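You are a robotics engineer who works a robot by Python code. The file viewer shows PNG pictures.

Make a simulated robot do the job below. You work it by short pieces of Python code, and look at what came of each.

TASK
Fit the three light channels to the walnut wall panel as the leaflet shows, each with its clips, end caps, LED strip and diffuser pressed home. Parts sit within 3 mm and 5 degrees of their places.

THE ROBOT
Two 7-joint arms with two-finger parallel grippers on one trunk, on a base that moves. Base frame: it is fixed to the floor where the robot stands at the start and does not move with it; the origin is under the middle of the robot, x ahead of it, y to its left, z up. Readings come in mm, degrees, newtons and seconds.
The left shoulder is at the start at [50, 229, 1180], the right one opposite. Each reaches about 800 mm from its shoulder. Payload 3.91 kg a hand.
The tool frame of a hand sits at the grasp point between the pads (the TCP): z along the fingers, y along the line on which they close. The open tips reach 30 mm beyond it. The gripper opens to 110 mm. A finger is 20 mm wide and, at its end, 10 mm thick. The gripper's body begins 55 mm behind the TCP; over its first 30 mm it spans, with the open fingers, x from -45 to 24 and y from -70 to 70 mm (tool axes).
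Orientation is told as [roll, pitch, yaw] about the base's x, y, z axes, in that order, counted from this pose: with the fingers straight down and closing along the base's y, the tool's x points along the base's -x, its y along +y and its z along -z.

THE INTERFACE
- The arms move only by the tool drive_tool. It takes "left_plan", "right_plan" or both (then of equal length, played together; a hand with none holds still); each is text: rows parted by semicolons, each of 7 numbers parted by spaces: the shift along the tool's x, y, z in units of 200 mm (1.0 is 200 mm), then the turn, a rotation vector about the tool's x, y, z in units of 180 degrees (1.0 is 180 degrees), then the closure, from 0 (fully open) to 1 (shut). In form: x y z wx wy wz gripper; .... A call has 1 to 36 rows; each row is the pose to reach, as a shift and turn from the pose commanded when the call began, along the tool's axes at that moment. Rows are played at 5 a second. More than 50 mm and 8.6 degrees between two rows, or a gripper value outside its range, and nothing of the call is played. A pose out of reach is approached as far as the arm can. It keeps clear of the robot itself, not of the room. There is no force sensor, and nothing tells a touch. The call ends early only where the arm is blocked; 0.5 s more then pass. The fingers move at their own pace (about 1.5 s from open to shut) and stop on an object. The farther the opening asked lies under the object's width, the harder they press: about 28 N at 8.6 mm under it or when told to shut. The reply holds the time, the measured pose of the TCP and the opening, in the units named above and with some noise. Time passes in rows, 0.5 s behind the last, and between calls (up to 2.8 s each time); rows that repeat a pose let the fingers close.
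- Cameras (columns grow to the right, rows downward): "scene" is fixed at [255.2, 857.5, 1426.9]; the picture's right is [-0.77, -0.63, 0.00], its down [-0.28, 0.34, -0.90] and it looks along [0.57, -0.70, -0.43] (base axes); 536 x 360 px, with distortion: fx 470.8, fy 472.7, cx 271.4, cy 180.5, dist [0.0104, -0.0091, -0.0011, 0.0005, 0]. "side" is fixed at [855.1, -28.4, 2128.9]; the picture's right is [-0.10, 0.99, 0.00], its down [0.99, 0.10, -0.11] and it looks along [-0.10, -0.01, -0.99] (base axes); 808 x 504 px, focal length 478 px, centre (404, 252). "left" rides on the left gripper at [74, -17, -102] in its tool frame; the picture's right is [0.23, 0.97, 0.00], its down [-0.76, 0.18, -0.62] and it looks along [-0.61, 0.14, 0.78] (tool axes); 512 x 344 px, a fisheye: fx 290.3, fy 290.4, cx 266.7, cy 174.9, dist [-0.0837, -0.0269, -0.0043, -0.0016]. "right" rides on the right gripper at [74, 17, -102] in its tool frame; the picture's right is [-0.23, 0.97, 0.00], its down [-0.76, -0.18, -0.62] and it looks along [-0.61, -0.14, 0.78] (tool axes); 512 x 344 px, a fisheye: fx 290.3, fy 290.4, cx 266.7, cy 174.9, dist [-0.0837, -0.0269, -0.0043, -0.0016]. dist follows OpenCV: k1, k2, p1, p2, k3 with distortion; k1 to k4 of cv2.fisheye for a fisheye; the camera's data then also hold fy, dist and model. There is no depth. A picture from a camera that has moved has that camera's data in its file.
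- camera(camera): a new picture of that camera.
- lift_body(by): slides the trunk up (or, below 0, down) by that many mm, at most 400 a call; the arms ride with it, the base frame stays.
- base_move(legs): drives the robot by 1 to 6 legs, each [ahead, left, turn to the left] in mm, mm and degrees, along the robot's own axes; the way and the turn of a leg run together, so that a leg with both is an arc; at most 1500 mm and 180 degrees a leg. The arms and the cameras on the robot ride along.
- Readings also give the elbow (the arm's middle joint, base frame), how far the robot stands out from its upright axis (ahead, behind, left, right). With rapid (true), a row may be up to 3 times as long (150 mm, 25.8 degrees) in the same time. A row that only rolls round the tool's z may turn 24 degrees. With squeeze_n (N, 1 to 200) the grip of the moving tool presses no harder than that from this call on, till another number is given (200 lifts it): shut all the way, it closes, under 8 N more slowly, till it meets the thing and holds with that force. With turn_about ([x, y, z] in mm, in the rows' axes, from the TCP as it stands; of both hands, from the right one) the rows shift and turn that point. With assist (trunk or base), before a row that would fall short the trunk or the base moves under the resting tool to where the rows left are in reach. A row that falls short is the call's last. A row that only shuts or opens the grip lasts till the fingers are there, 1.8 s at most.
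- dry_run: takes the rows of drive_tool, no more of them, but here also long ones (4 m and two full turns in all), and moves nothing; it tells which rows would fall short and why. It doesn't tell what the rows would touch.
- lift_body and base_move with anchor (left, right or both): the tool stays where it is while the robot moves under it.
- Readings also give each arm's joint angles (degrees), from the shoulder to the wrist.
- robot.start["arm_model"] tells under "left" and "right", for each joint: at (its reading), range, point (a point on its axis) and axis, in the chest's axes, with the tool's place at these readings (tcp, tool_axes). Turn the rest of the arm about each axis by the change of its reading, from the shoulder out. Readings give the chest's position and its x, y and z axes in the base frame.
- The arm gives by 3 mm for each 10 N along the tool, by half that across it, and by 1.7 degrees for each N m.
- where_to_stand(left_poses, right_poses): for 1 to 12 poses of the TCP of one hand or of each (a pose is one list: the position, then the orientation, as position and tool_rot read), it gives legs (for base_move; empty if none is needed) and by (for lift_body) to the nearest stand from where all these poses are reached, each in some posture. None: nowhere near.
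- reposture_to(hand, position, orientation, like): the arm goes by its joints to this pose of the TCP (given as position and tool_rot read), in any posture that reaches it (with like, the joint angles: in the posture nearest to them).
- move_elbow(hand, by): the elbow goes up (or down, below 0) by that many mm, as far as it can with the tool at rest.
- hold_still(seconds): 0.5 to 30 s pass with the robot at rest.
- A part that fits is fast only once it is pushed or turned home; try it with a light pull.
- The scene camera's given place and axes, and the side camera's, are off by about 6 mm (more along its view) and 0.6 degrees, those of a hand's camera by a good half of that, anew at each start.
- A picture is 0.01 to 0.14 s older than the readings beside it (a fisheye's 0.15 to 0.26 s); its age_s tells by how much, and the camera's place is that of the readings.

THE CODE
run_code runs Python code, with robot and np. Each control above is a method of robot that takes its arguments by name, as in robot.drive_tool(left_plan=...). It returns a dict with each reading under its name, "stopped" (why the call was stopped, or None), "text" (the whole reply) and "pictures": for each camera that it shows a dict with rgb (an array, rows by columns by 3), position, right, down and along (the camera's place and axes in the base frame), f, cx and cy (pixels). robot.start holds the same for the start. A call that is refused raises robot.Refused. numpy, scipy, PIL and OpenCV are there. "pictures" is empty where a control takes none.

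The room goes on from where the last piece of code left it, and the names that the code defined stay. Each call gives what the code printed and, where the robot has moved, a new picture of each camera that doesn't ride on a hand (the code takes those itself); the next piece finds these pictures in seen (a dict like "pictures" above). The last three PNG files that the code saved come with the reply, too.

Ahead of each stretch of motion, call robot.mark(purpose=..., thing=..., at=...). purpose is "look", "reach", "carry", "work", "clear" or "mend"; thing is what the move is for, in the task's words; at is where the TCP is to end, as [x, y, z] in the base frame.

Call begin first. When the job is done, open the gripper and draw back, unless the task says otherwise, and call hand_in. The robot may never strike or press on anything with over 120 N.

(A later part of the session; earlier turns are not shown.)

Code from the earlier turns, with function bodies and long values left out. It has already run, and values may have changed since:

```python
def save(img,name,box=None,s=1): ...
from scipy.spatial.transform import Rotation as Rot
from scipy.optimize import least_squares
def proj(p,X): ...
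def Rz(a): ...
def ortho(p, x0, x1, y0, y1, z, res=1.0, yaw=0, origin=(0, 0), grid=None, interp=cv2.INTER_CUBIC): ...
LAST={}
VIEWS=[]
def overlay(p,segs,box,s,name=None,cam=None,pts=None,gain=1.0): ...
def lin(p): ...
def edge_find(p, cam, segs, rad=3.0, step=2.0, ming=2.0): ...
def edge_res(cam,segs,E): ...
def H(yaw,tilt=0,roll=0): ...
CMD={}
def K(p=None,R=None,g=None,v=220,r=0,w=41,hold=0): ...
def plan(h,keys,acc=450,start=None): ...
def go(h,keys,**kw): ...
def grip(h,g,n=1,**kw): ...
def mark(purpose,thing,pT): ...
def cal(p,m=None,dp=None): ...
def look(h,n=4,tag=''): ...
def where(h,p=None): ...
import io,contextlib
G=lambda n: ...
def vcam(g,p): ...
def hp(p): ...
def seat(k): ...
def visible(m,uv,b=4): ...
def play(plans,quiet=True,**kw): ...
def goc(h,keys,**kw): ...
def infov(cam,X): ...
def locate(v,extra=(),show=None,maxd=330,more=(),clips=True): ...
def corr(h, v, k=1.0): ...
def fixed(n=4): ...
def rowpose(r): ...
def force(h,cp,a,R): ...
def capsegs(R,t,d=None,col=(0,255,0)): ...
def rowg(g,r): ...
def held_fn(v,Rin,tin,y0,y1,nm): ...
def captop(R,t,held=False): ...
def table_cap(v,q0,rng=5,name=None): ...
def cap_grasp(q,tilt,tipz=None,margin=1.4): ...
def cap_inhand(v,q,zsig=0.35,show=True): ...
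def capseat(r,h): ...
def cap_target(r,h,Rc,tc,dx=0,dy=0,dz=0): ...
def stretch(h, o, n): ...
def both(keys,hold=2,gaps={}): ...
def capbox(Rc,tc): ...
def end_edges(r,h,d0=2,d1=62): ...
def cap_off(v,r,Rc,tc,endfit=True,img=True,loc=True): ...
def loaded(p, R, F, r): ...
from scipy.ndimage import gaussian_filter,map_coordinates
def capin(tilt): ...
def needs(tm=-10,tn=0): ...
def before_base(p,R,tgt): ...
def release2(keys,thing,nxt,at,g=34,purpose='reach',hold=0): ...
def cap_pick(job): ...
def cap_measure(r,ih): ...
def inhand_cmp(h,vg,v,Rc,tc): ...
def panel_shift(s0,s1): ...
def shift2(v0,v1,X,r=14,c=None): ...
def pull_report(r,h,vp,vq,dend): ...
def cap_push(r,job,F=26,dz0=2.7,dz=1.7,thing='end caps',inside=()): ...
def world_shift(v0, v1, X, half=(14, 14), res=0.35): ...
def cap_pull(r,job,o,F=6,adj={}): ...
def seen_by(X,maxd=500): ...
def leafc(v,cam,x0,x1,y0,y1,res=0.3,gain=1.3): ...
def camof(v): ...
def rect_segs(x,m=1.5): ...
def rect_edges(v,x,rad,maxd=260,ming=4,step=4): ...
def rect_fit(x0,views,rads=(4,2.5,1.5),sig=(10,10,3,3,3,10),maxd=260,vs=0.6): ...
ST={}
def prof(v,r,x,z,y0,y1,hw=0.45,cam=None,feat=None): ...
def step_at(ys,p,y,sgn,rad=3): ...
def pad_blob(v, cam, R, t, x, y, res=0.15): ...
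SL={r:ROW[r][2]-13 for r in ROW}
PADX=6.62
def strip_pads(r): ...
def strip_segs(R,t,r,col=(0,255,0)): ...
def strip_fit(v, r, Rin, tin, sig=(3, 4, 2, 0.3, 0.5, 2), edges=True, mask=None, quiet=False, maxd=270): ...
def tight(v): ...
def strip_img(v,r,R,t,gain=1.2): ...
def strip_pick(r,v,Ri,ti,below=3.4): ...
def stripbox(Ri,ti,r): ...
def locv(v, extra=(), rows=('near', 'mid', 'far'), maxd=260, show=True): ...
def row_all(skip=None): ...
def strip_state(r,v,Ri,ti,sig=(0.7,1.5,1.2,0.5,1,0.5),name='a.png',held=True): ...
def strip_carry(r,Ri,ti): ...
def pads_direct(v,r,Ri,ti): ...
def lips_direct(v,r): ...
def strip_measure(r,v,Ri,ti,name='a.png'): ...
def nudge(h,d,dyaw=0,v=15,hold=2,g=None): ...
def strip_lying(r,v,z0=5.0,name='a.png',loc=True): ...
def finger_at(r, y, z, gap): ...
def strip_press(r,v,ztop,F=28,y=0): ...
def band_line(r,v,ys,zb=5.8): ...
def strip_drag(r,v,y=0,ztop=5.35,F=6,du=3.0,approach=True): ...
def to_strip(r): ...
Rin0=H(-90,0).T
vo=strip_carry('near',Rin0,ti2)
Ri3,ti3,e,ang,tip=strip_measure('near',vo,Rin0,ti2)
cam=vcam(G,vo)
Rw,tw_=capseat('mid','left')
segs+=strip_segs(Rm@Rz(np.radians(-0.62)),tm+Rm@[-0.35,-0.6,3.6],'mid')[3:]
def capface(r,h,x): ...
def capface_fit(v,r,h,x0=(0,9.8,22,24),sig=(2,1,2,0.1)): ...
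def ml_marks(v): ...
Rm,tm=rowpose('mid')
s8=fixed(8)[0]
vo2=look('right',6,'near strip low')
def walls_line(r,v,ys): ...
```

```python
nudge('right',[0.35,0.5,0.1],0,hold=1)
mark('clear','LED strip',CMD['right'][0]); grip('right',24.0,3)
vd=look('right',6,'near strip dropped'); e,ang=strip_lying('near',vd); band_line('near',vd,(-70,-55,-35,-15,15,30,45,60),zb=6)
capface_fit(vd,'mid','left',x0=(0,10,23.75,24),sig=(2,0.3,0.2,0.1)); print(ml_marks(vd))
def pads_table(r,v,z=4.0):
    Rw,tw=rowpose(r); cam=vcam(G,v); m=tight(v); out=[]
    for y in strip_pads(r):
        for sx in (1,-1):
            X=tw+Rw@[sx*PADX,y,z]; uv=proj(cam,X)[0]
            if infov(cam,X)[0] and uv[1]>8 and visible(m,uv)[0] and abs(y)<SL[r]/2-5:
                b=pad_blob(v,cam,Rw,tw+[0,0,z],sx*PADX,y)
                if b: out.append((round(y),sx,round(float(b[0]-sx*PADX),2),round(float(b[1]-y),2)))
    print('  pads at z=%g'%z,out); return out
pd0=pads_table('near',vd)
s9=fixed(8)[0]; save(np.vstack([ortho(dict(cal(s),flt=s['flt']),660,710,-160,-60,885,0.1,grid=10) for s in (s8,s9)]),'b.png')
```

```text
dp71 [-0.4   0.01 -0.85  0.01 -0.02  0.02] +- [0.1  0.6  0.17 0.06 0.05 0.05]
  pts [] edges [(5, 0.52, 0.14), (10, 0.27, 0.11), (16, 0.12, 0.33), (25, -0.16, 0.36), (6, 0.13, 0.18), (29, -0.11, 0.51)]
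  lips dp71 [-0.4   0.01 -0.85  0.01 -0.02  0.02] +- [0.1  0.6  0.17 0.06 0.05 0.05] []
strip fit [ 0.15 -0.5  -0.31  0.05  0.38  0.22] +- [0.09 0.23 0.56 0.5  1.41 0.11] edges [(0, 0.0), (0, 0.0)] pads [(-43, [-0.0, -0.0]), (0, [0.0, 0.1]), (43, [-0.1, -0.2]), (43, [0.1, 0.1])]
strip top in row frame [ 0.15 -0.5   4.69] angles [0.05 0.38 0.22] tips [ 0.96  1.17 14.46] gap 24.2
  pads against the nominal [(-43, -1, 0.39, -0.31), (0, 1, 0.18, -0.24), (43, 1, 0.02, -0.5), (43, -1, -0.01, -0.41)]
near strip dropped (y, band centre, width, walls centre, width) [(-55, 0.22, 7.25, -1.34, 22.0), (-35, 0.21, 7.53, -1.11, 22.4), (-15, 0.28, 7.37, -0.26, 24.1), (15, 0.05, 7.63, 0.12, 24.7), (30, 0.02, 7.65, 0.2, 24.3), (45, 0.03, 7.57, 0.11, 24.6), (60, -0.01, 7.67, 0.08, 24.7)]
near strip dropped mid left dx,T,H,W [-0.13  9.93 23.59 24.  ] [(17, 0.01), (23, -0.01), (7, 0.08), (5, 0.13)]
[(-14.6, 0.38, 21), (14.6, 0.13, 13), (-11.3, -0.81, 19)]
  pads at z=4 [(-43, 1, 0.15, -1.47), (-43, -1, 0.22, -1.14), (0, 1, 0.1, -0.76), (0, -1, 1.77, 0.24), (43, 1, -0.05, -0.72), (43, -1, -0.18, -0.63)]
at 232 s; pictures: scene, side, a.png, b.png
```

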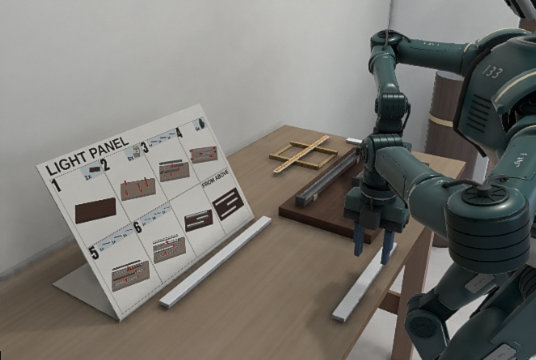

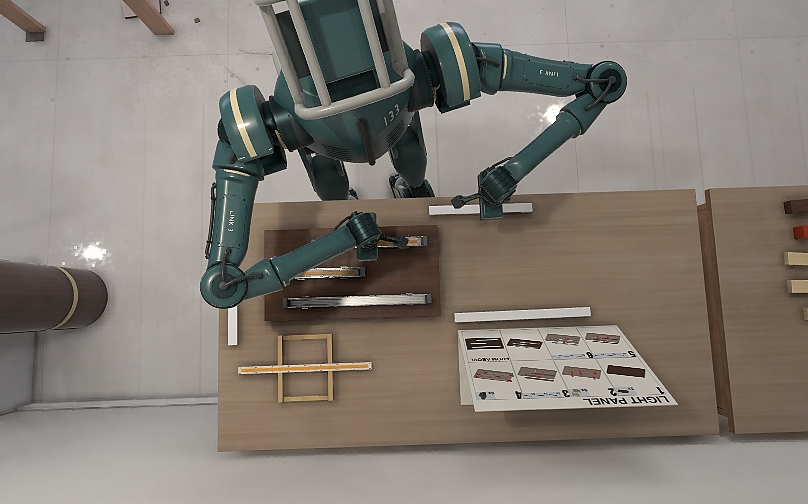

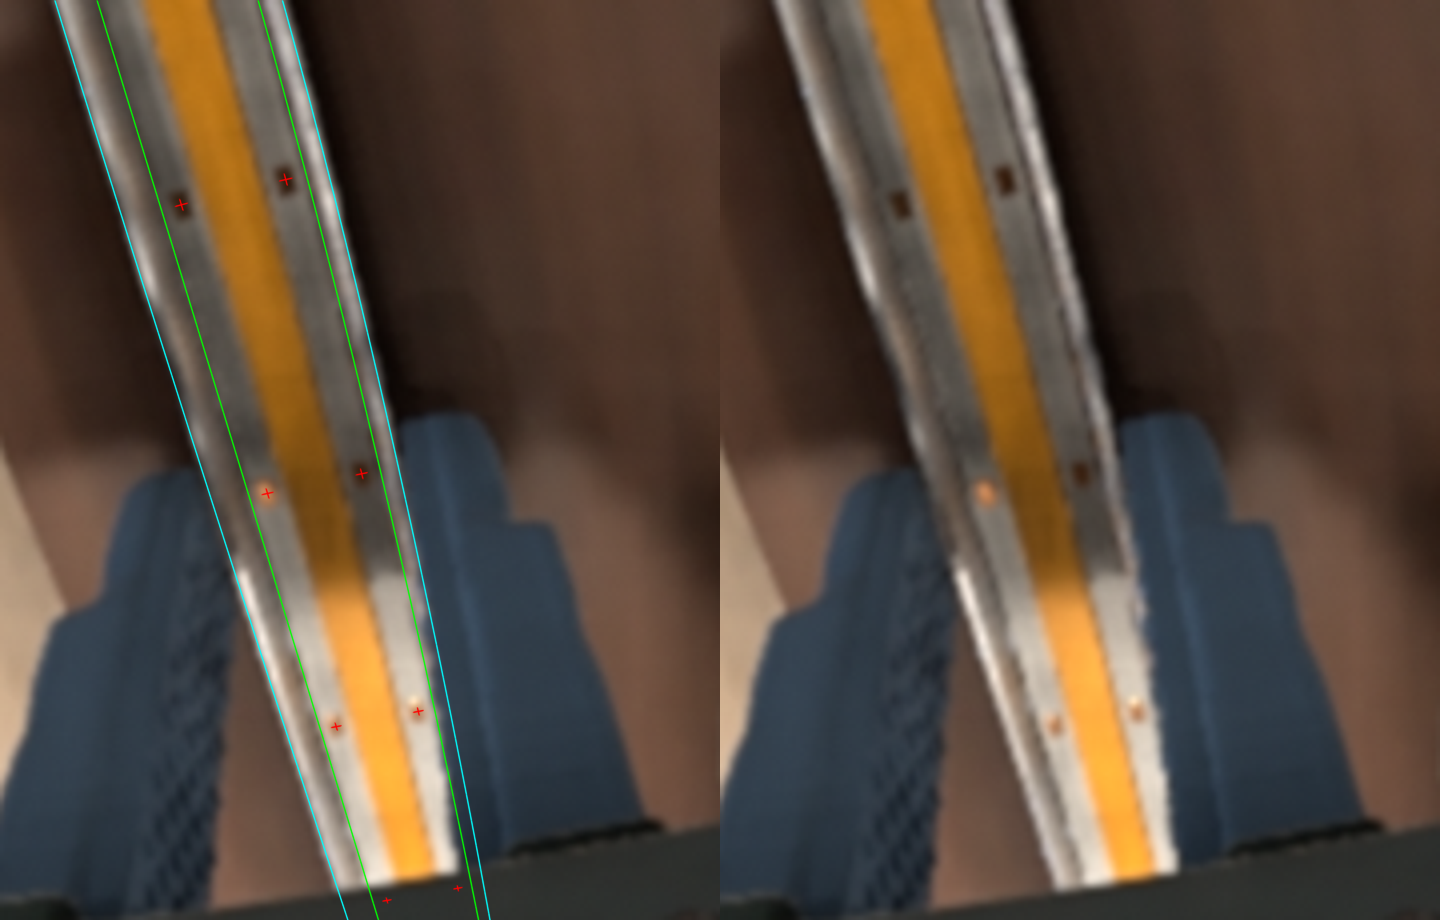

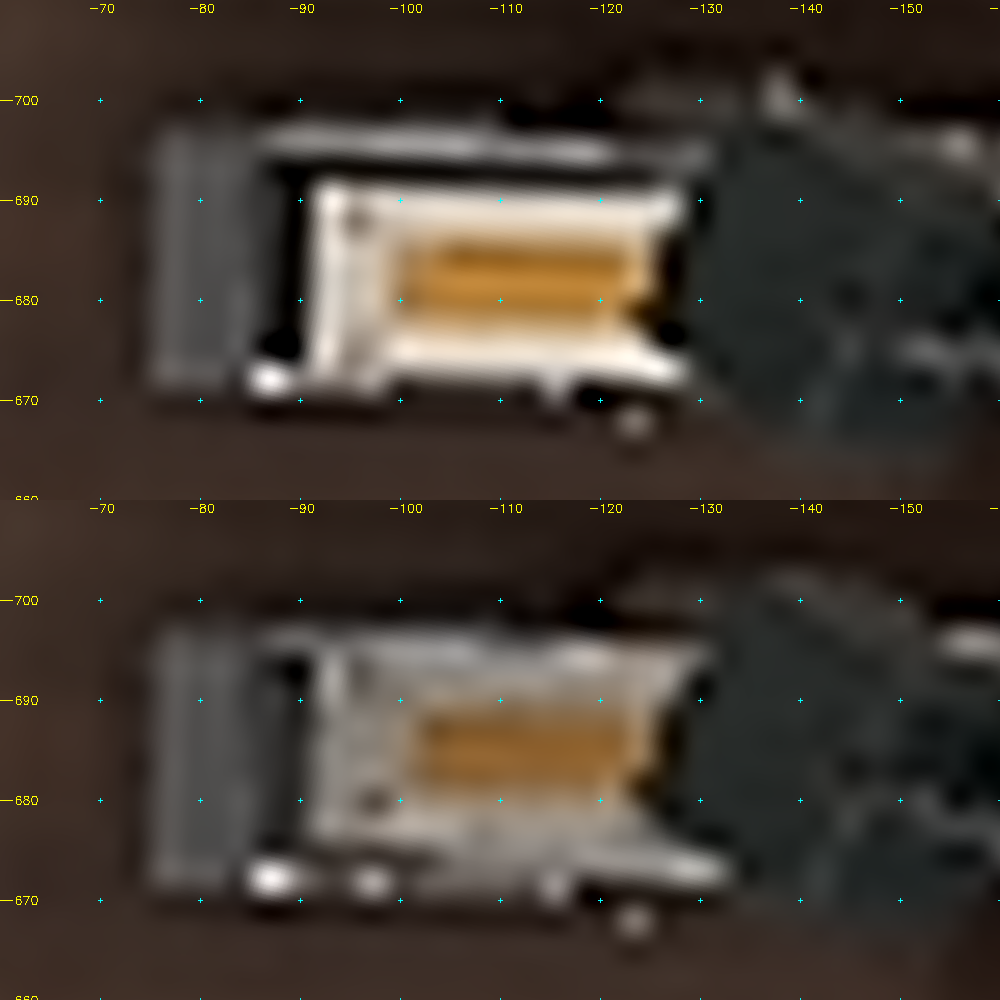

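```python
def tip_state(r,cp,f,tag):
    v=look('right',6,r+' strip '+tag)
    with contextlib.redirect_stdout(io.StringIO()): locate(v,(),clips=False,more=row_all(),maxd=260)
    a,R_=hp(v); Rw,tw=rowpose(r); tip=Rw.T@(a+R_@f-tw); print(tag,'fingertip',tip.round(2),'force',force('right',cp,a,R_).round(1)); return v,tip
def strip_home(r,v,F=30):
    cp,cR=corr('right',v); p,R,f=finger_at(r,0,5.4,v['gap']); a,_=hp(v); z0=a[2]; ft=R.T@f
    mark('work','LED strip',p); p1,R1=loaded(p+[0,0,1],R,[0,0,-3],f); p3,R3=loaded(p,R,[0,0,-F],f)
    go('right',[K(cp([a[0]-3,a[1],z0+2.5]),cR(R),v=40,r=2),K(cp([p[0],p[1],z0+2.5]),None,v=50,r=2.5),K(cp(p1),cR(R1),v=30,hold=1)])
    v1,t1=tip_state(r,cp,ft,'touched')
    go('right',[K(cp(p3),cR(R3),v=25,hold=2)]); v2,t2=tip_state(r,cp,ft,'pressed')
    return cp,cR,v1,v2,(p,R,f,t2)
cp,cR,v1,v2,pz=strip_home('near',vd)
for v in (v1,v2): band_line('near',v,(15,30,45,60),zb=5.4); pads_table('near',v)
Rw,tw=rowpose('near')
save(np.vstack([ortho(dict(vcam(G,v),flt=v['flt']*1.5),-18,18,-85,70,tw[2]+4.0,0.105,yaw=np.radians(-0.59),origin=tw[:2],grid=10) for v in (vd,v1,v2)]),'b.png')
```

```text
touched fingertip [-0.55  0.31  6.17] force [ 3.6 -2.6 -2.3]
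pressed fingertip [-0.06  0.38  4.85] force [  0.5  -1.4 -28.1]
near strip touched (y, band centre, width, walls centre, width) [(15, 0.18, 7.55, 0.13, 24.4), (30, 0.14, 7.68, 0.07, 24.4), (45, 0.2, 7.57, 0.07, 24.4), (60, 0.09, 7.81, 0.06, 24.4)]
  pads at z=4 [(0, -1, 0.05, 0.66), (43, 1, 0.26, -0.22), (43, -1, 0.29, 0.12)]
near strip pressed (y, band centre, width, walls centre, width) [(15, 0.01, 7.33, 0.04, 24.4), (30, -0.06, 7.58, 0.06, 24.4), (45, -0.03, 7.45, -0.01, 24.4), (60, -0.13, 7.75, -0.06, 24.3)]
  pads at z=4 [(0, -1, -0.02, 1.0), (43, 1, 0.05, 0.1), (43, -1, 0.11, 0.11)]
at 235 s; pictures: scene, side, b.png
```

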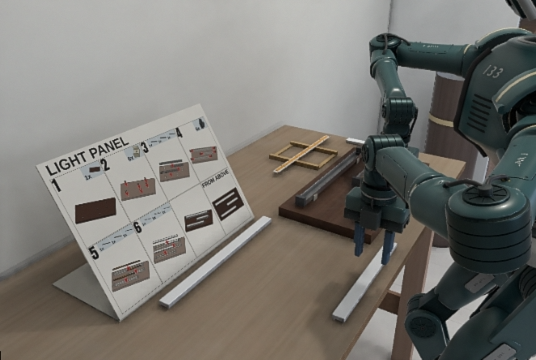

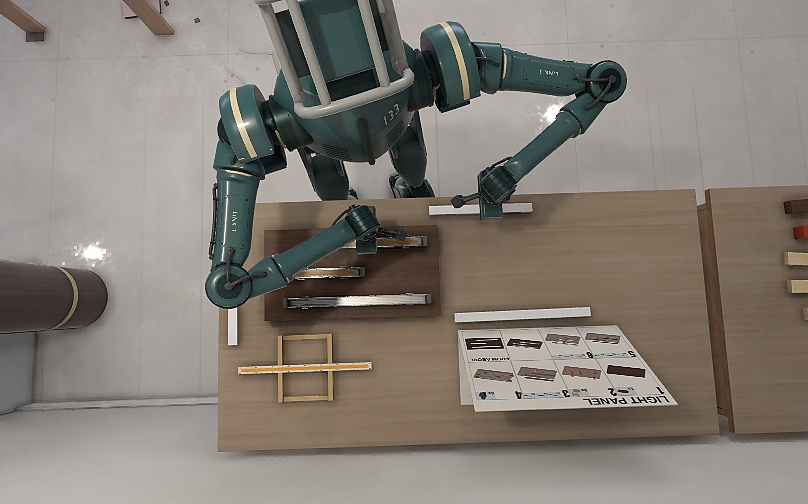

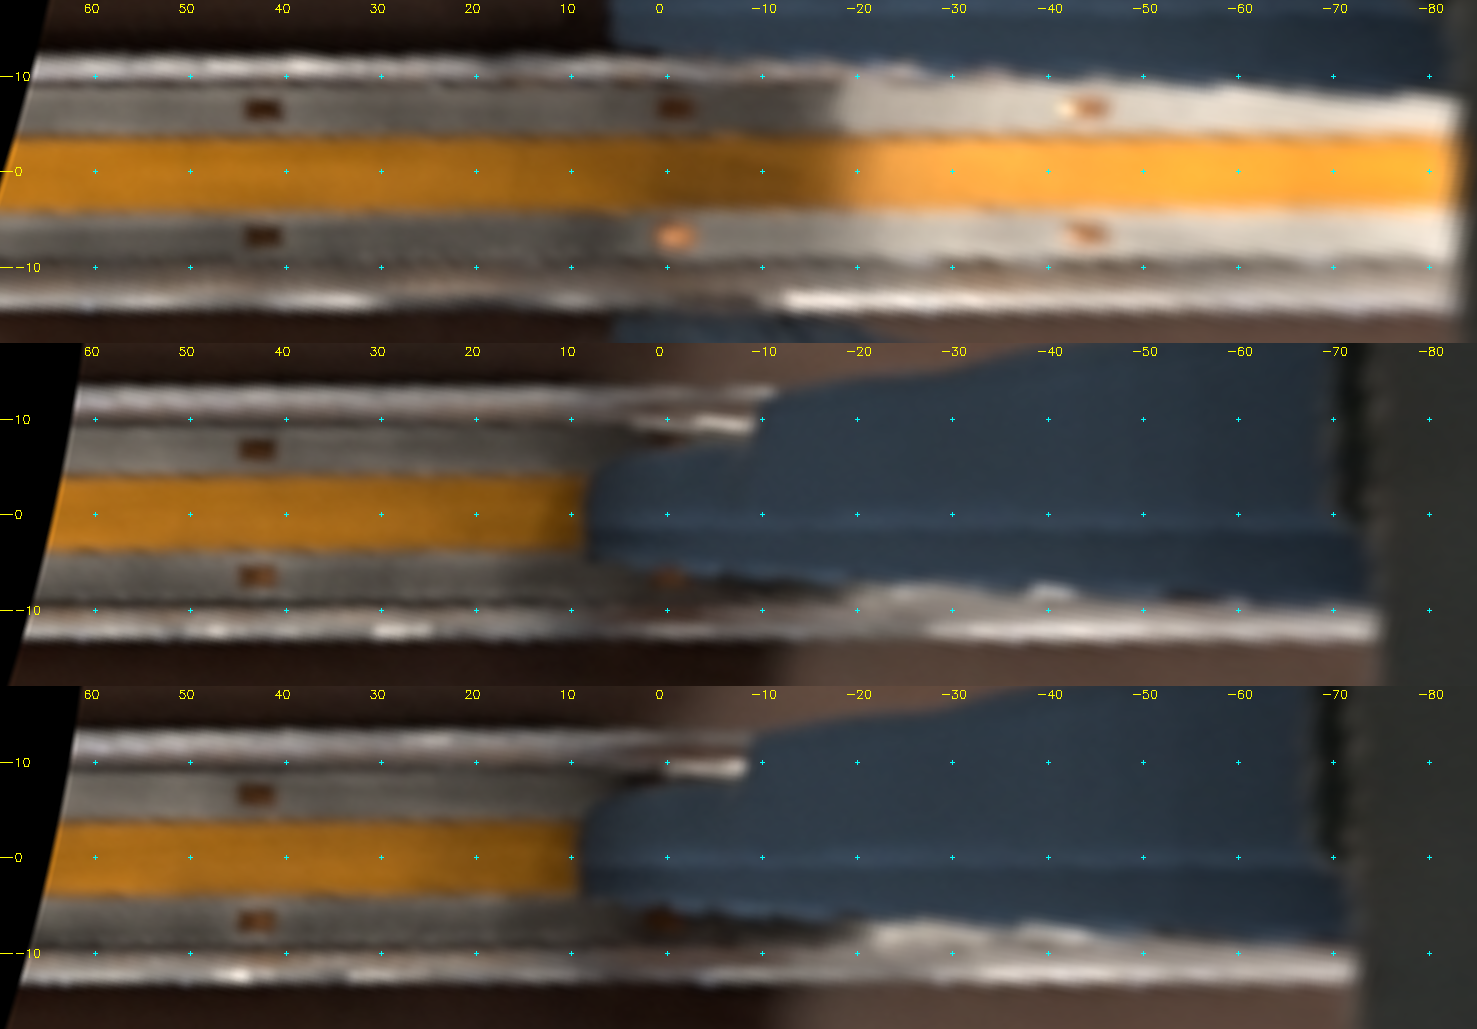

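```python
def strip_try(r,cp,cR,v2,pz,F=6,du=2.6):
    p,R,f,t2=pz; p=p+[0,0,t2[2]+0.2-5.4]; p3,R3=loaded(p,R,[0,0,-F],f); Rw=rowpose(r)[0]
    o=plan('right',[K(cp(p3),cR(R3),v=30)]); o+=plan('right',[K(cp(p3+du*Rw[:,0]),None,v=12,hold=2)],start=o[-1][:2]); play({'right':o})
    v3,t3=tip_state(r,cp,R.T@f,'dragged')
    for v in (v2,v3): band_line(r,v,(15,30,45,60),zb=5.2)
    return v3
v3=strip_try('near',cp,cR,v2,pz)
```

```text
dragged fingertip [0.26 0.19 5.21] force [14.9 -0.3 -6.8]
near strip pressed (y, band centre, width, walls centre, width) [(15, 0.01, 7.35, 0.04, 24.4), (30, -0.06, 7.59, 0.06, 24.4), (45, -0.03, 7.46, -0.01, 24.4), (60, -0.13, 7.76, -0.06, 24.3)]
near strip dragged (y, band centre, width, walls centre, width) [(15, -0.03, 7.36, 0.03, 24.4), (30, -0.06, 7.71, 0.01, 24.4), (45, -0.08, 7.46, -0.06, 24.5), (60, -0.16, 7.81, -0.11, 24.4)]
at 236 s; pictures: scene, side
```

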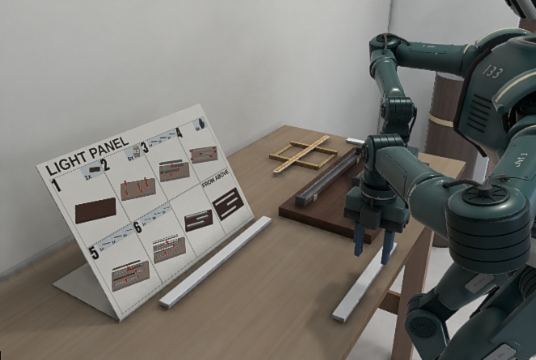

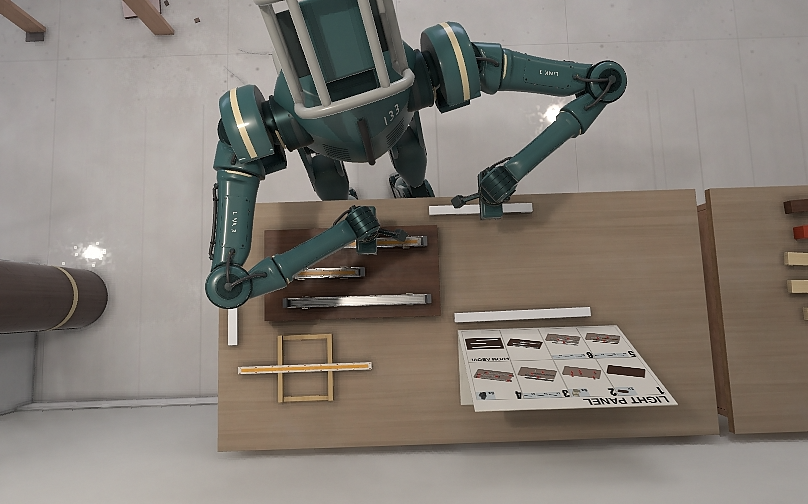

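```python
def strip_leave(r,cp,cR,vd):
    a,R=hp(vd); p,Rf,f=finger_at(r,0,20,24); mark('clear','LED strip',a+[0,0,10])
    go('right',[K(cp(p),cR(Rf),v=70,r=4),K(cp(a+[0,0,10]),None,v=70,hold=2)])
    va=look('right',6,r+' strip after'); e,ang=strip_lying(r,va); pads_table(r,va); return va,e
va,e=strip_leave('near',cp,cR,vd); pads_table('near',vd)
```

```text
dp75 [-0.39  0.   -1.27  0.01  0.01 -0.01] +- [0.11 0.6  0.18 0.06 0.05 0.05]
  pts [] edges [(5, 0.5, 0.1), (11, 0.31, 0.05), (14, -0.02, 0.3), (25, -0.09, 0.25), (8, -0.16, 0.4), (32, -0.13, 0.49)]
  lips dp75 [-0.39  0.   -1.27  0.01  0.01 -0.01] +- [0.11 0.6  0.18 0.06 0.05 0.05] []
strip fit [ 0.17  0.01 -0.75  0.6  -1.65  0.26] +- [0.09 0.22 0.6  0.47 1.08 0.1 ] edges [(0, 0.0), (0, 0.0)] pads [(-43, [-0.0, -0.0]), (-43, [0.1, 0.1]), (0, [-0.2, -0.0]), (43, [0.1, 0.1]), (43, [-0.0, -0.1])]
strip top in row frame [0.17 0.01 4.25] angles [ 0.6  -1.65  0.26] tips [ 1.54  0.62 25.13] gap 24.0
  pads against the nominal [(-43, -1, 0.53, 1.09), (0, 1, 0.33, 0.27), (43, 1, -0.09, 0.11), (43, -1, 0.07, 0.03)]
  pads at z=4 [(-43, 1, 0.39, 0.04), (-43, -1, 0.37, 0.34), (0, 1, 0.26, -0.2), (43, 1, -0.16, -0.08), (43, -1, -0.09, -0.16)]
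  pads at z=4 [(-43, 1, 0.15, -1.47), (-43, -1, 0.22, -1.14), (0, 1, 0.1, -0.76), (0, -1, 1.77, 0.24), (43, 1, -0.05, -0.72), (43, -1, -0.18, -0.63)]
at 237 s; pictures: scene, side, a.png
```

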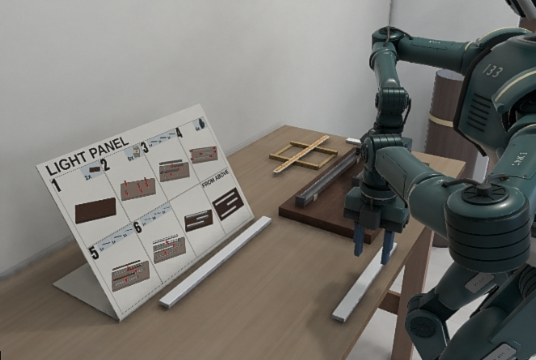

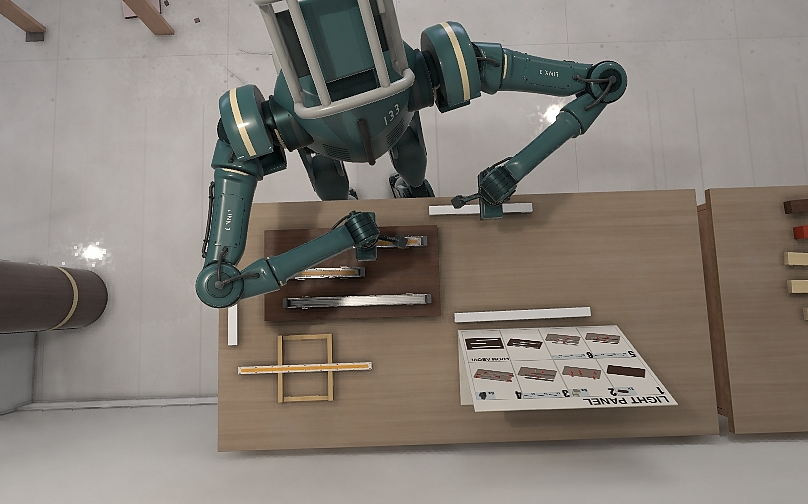

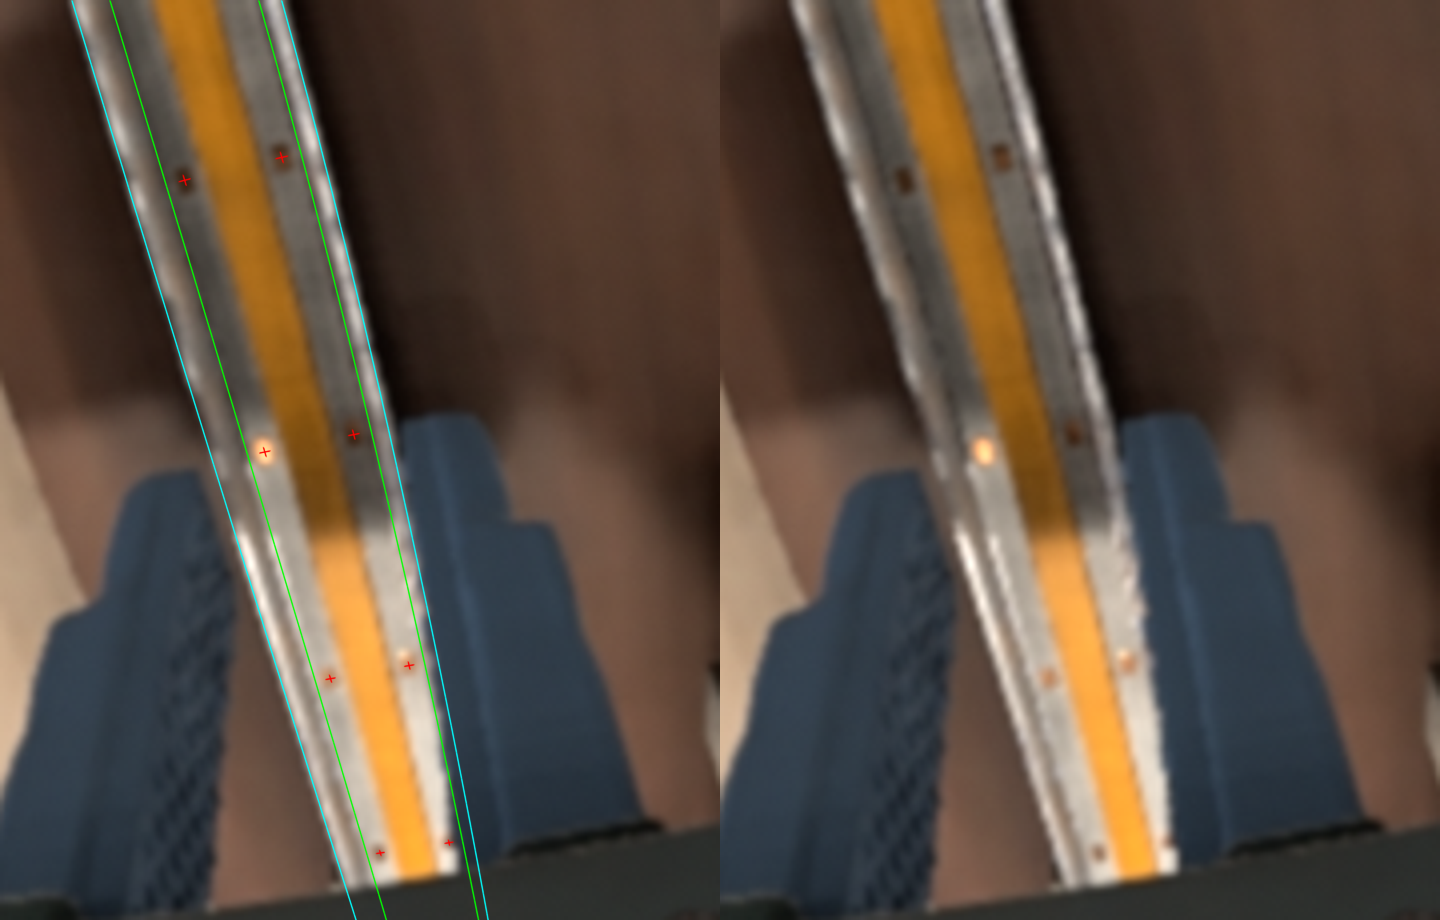

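```python
r='far'; x=ST[r]; hv=np.array([x[0]+1.3,x[1]-0.8,935.]); c0=CMD['right'][0]; R=H(-90.3,0)
mark('reach','LED strip',hv)
goc('right',[K([c0[0]+22,c0[1]-12,950],None,g=25,v=160,r=14),K(hv+[-50,28,8],R,g=29,v=230,r=25),K(hv,R,g=30,v=150,hold=2)])
vS=look('right',4,r+' strip hover'); a,R=where('right',vS); Rw=Rz(np.radians(x[2])); tw=np.array([x[0],x[1],865.2])
Ri,ti=strip_fit(vS,r,R.T@Rw,R.T@(tw-a),sig=(3,4,2,0.1,0.15,2),mask=tight(vS)); print('world',a+R@ti,np.degrees(Rot.from_matrix(R@Ri).as_rotvec()))
save(strip_img(vS,r,Ri,ti),'a.png')
s10=fixed(4)[0]; save(ortho(dict(cal(s10),flt=s10['flt']),660,790,-480,-60,885,0.3,grid=20),'c.png')
```

```text
right at [1002.38 -406.9   934.63] [-90.38  -0.13  -0.05] | minus cmd [-0.61 -0.62 -0.37] [ 0.13  0.04 -0.08] gap 29.2 q [  92.   46. -104.   72.  -84.   78.  -48.] elbow [ 772. -586. 1186.] chest z 1185.2 t 239.8
strip fit [-0.23 -1.41  0.53 -0.01  0.01 -0.02] +- [0.05 0.12 0.27 0.09 0.15 0.05] edges [(50, -0.22), (51, 0.02)] pads [(-84, [-0.0, -0.1]), (-84, [0.0, -0.0]), (-42, [0.1, 0.1]), (-42, [0.2, -0.0]), (0, [-0.0, 0.1]), (0, [0.1, -0.0]), (42, [0.1, -0.0]), (42, [-0.0, -0.1])]
world [1001.45 -406.88  865.73] [-0.01  0.01 -0.31]
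at 240 s; pictures: scene, side, a.png, c.png
```

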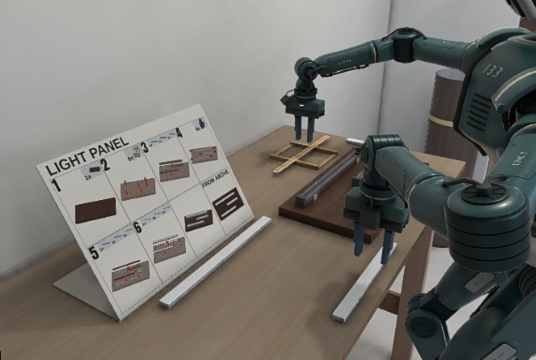

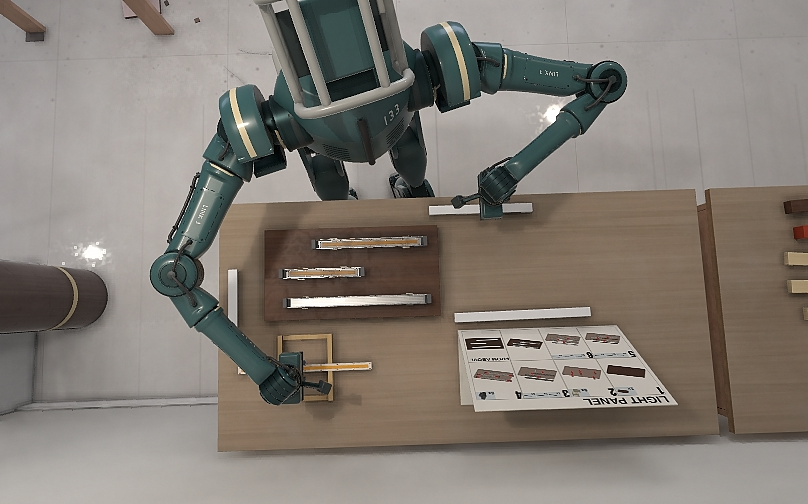

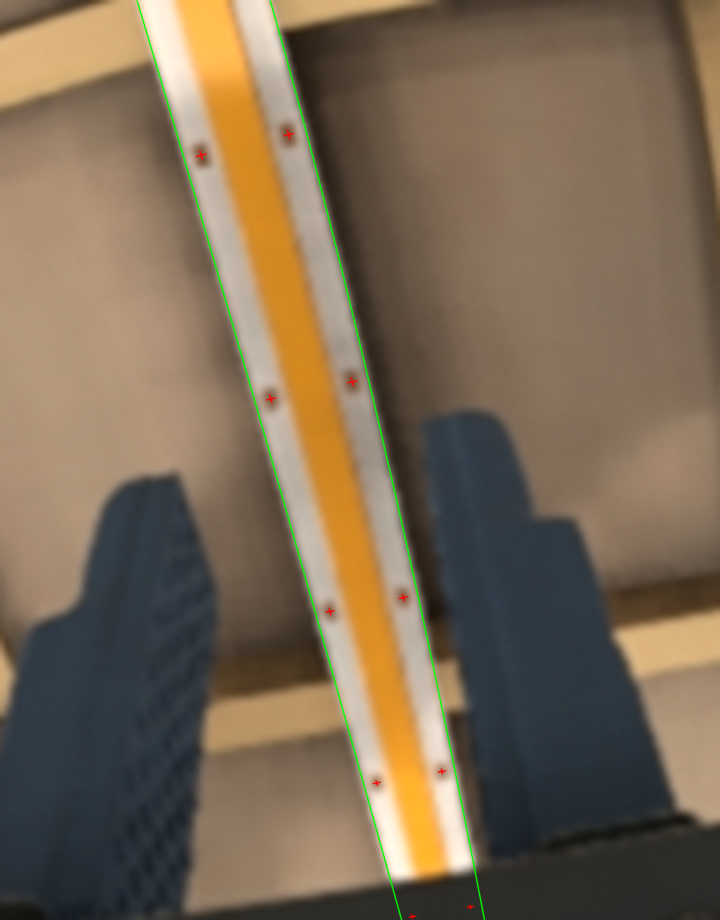

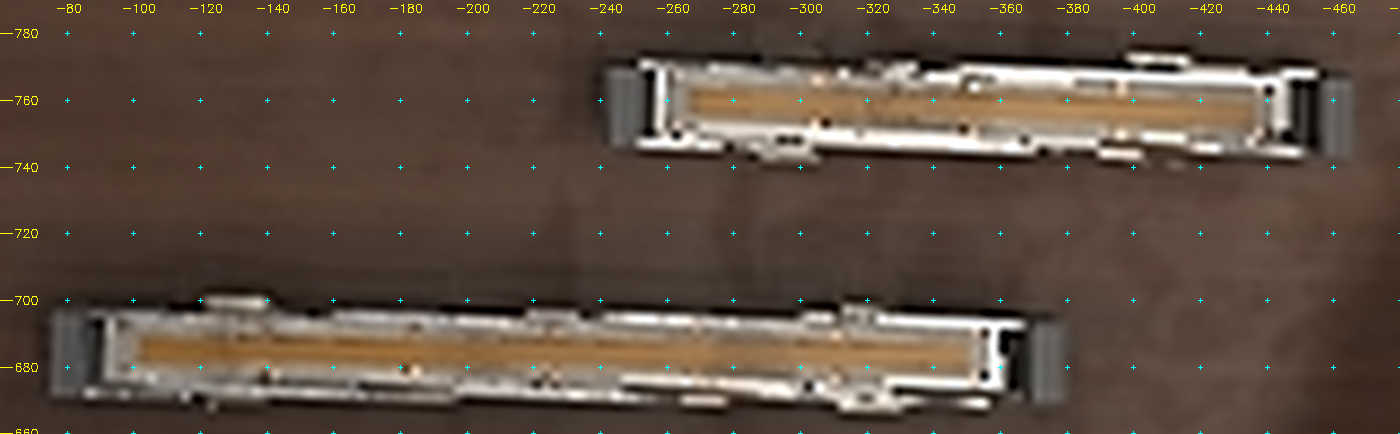

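```python
vg,Ri2,ti2=strip_pick('far',vS,Ri,ti,below=3.6)
Ri2,ti2=strip_fit(vg,'far',Rin0,ti2,sig=(0.7,1.5,1.5,0.08,0.5,0.08),mask=tight(vg),edges=False); print(ti2)
assert 23.5<ti2[2]<28.2 and 16<LAST['right_finger_gap']<19
vo=strip_carry('far',Rin0,ti2); Ri3,ti3,e,ang,tip=strip_measure('far',vo,Rin0,ti2)
capface_fit(vo,'mid','left',x0=(0,10,23.7,24),sig=(2,0.3,0.2,0.1)); print(ml_marks(vo)); walls_line('far',vo,(-60,-45,20,35,50,60))
s11=fixed(8)[0]; save(ortho(dict(cal(s11),flt=s11['flt']),810,860,-160,-60,897,0.1,grid=10),'b.png')
```

```text
right at [1002.81 -406.34  891.7 ] [-90.4    0.22   0.2 ] | minus cmd [ 0.75 -0.08 -0.8 ] [-0.09 -0.15 -0.18] gap 17.0 q [  87.   44. -105.   70.  -86.   73.  -48.] elbow [ 773. -575. 1168.] chest z 1185.2 t 241.8
strip fit [-0.38 -0.07 -0.04  0.12  0.42 -0.01] +- [0.08 0.17 0.44 0.31 0.99 0.08] edges [(19, -0.12), (36, -0.01)] pads [(-42, [0.0, 0.0]), (42, [0.1, 0.1]), (42, [0.0, -0.2])]
in hand [-0.07 -0.38 26.44]
strip fit [-0.03 -0.05 -0.11  0.01  0.11  0.01] +- [0.07 0.13 0.29 0.08 0.5  0.06] edges [(0, 0.0), (0, 0.0)] pads [(-42, [0.0, 0.0]), (42, [-0.0, 0.2]), (42, [0.0, -0.2])]
[-0.12 -0.42 26.55]
right at [ 831.28 -262.75  924.87] [-90.49  -0.03   0.19] | minus cmd [-2.55 -0.97 -2.19] [ 0.02 -0.19  0.1 ] gap 17.0 q [  94.   38. -107.  107.  -92.   75.   -5.] elbow [ 784. -546. 1191.] chest z 1181.4 t 244.4
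strip fit [ 0.05  0.1   0.18  0.   -0.04  0.01] +- [0.07 0.11 0.28 0.08 0.49 0.06] edges [(0, 0.0), (0, 0.0)] pads [(-42, [-0.0, 0.0]), (42, [-0.0, -0.1]), (42, [0.1, 0.1])]
dp76 [ 0.13 -0.   -0.14  0.02  0.    0.01] +- [0.34 0.6  0.37 0.06 0.06 0.06]
  pts [] edges [(6, -0.6, 0.05), (38, 0.04, 0.35), (12, 0.22, 0.58)]
  lips dp76 [ 0.13 -0.   -0.14  0.02  0.    0.01] +- [0.34 0.6  0.37 0.06 0.06 0.06] []
strip top in row frame [-2.27 -0.88 19.29] angles [ 0.05 -0.23  0.13] | in hand [-0.02 -0.37 26.38] tips z 15.67
  own lips [] pads [(-42, -1, 0.03, 0.0), (0, 1, -0.17, 0.44), (0, -1, -0.23, 0.49), (42, 1, 0.0, -0.03), (42, -1, -0.02, 0.03)]
far strip over mid left dx,T,H,W [-0.02  9.87 22.92 24.  ] [(19, -0.05), (21, -0.01), (8, -0.07), (7, -0.09)]
[(-14.6, 0.12, 11), (14.6, 0.31, 33), (-11.3, -3.39, 0)]
  walls [(-60, [-0.41, None]), (-45, [-0.46, None]), (20, [-0.51, 0.51]), (35, [-0.59, 0.52]), (50, [-0.6, 0.48]), (60, [-0.58, 0.56])]
at 244 s; pictures: scene, side, a.png, b.png
```

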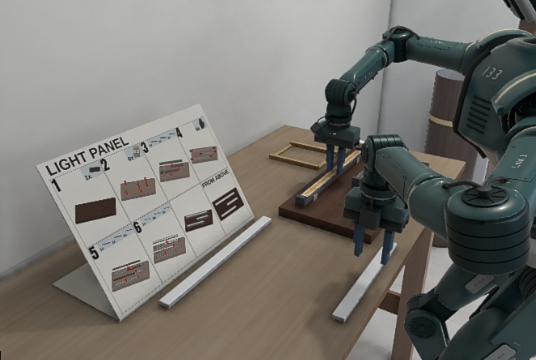

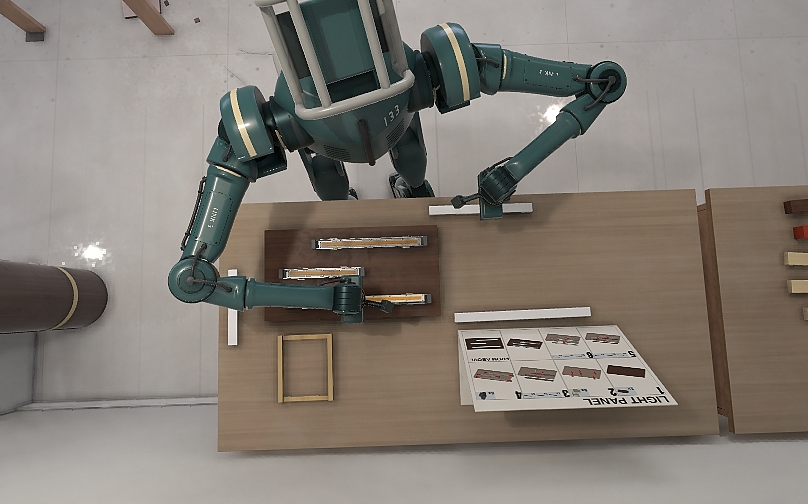

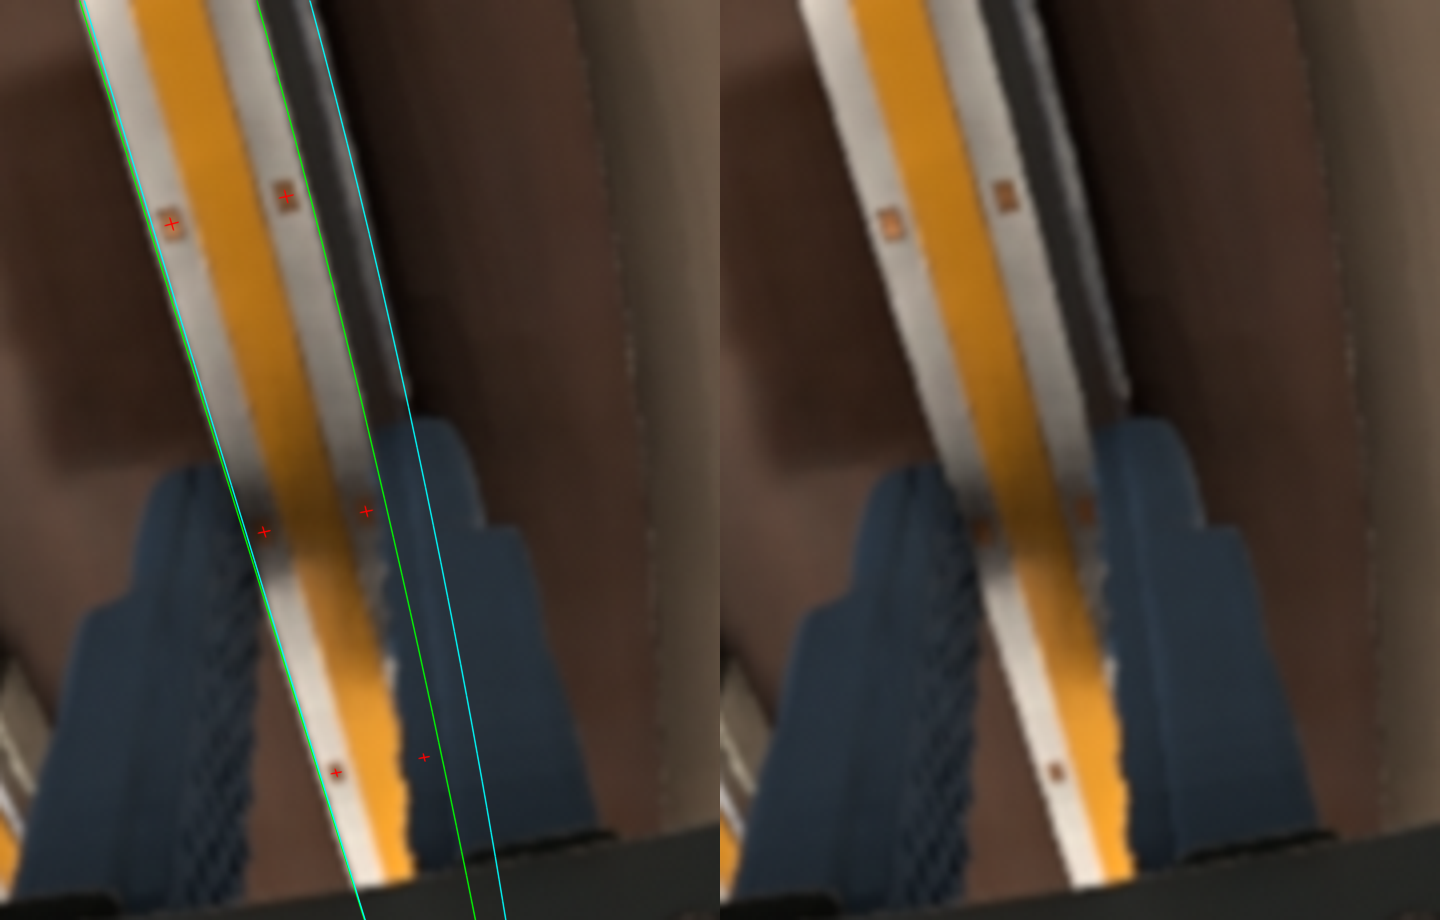

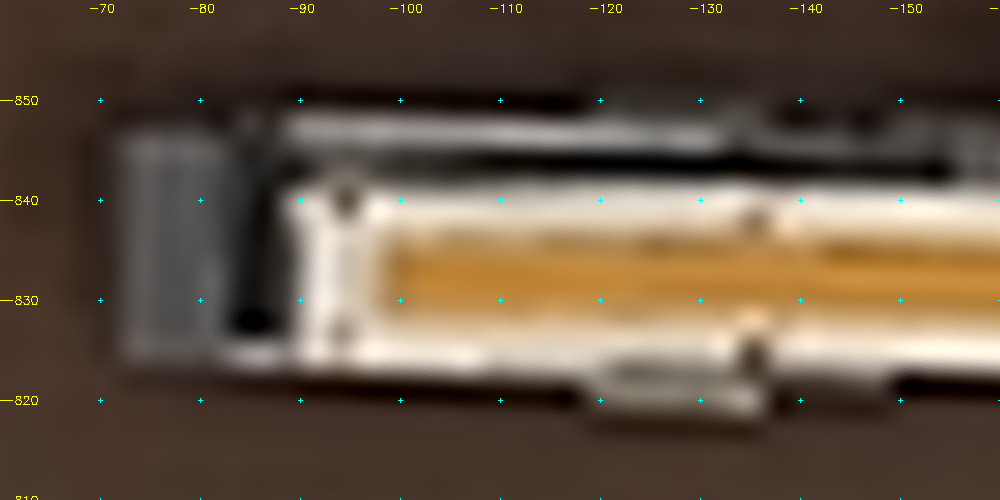

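```python
nudge('right',[2.45,1.25,14.8-15.67],-0.10)
vo2=look('right',6,'far strip low'); Ri5,ti5,e,ang,tip=strip_measure('far',vo2,Rin0,ti3)
capface_fit(vo2,'mid','left',x0=(0,10,23.3,24),sig=(2,0.3,0.4,0.1)); print(ml_marks(vo2)); walls_line('far',vo2,(-65,-55,-45,20,35,50,60))
s12=fixed(8)[0]; save(np.vstack([ortho(dict(cal(s),flt=s['flt']),810,860,-160,-60,897,0.1,grid=10) for s in (s11,s12)]),'b.png')
```

```text
strip fit [ 0.   -0.   -0.01  0.   -0.05  0.02] +- [0.07 0.11 0.28 0.08 0.49 0.06] edges [(0, 0.0), (0, 0.0)] pads [(-42, [-0.1, 0.0]), (42, [0.0, -0.1]), (42, [0.0, 0.1])]
dp77 [-0.08  0.    0.13  0.01  0.01  0.01] +- [0.35 0.6  0.37 0.06 0.06 0.06]
  pts [] edges [(5, -0.55, 0.02), (37, -0.01, 0.33), (12, 0.23, 0.57)]
  lips dp77 [-0.08  0.    0.13  0.01  0.01  0.01] +- [0.35 0.6  0.37 0.06 0.06 0.06] []
strip top in row frame [ 0.61  1.18 18.23] angles [ 0.05 -0.23  0.11] | in hand [-0.02 -0.37 26.39] tips z 14.63
  own lips [] pads [(-42, -1, 0.03, 0.0), (0, 1, -0.07, 0.31), (0, -1, -0.18, 0.35), (42, 1, -0.01, -0.03), (42, -1, -0.01, 0.03)]
far strip low mid left dx,T,H,W [-0.46  9.93 22.9  24.  ] [(19, -0.02), (21, -0.01), (8, -0.03), (7, -0.03)]
[(-14.6, 0.38, 18), (14.6, 0.61, 46), (-11.3, -1.49, 0)]
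  walls [(-65, [None, None]), (-55, [-0.11, None]), (-45, [-0.14, None]), (20, [0.05, 0.72]), (35, [0.04, 0.79]), (50, [0.06, 0.78]), (60, [0.08, 0.87])]
at 245 s; pictures: scene, side, a.png, b.png
```

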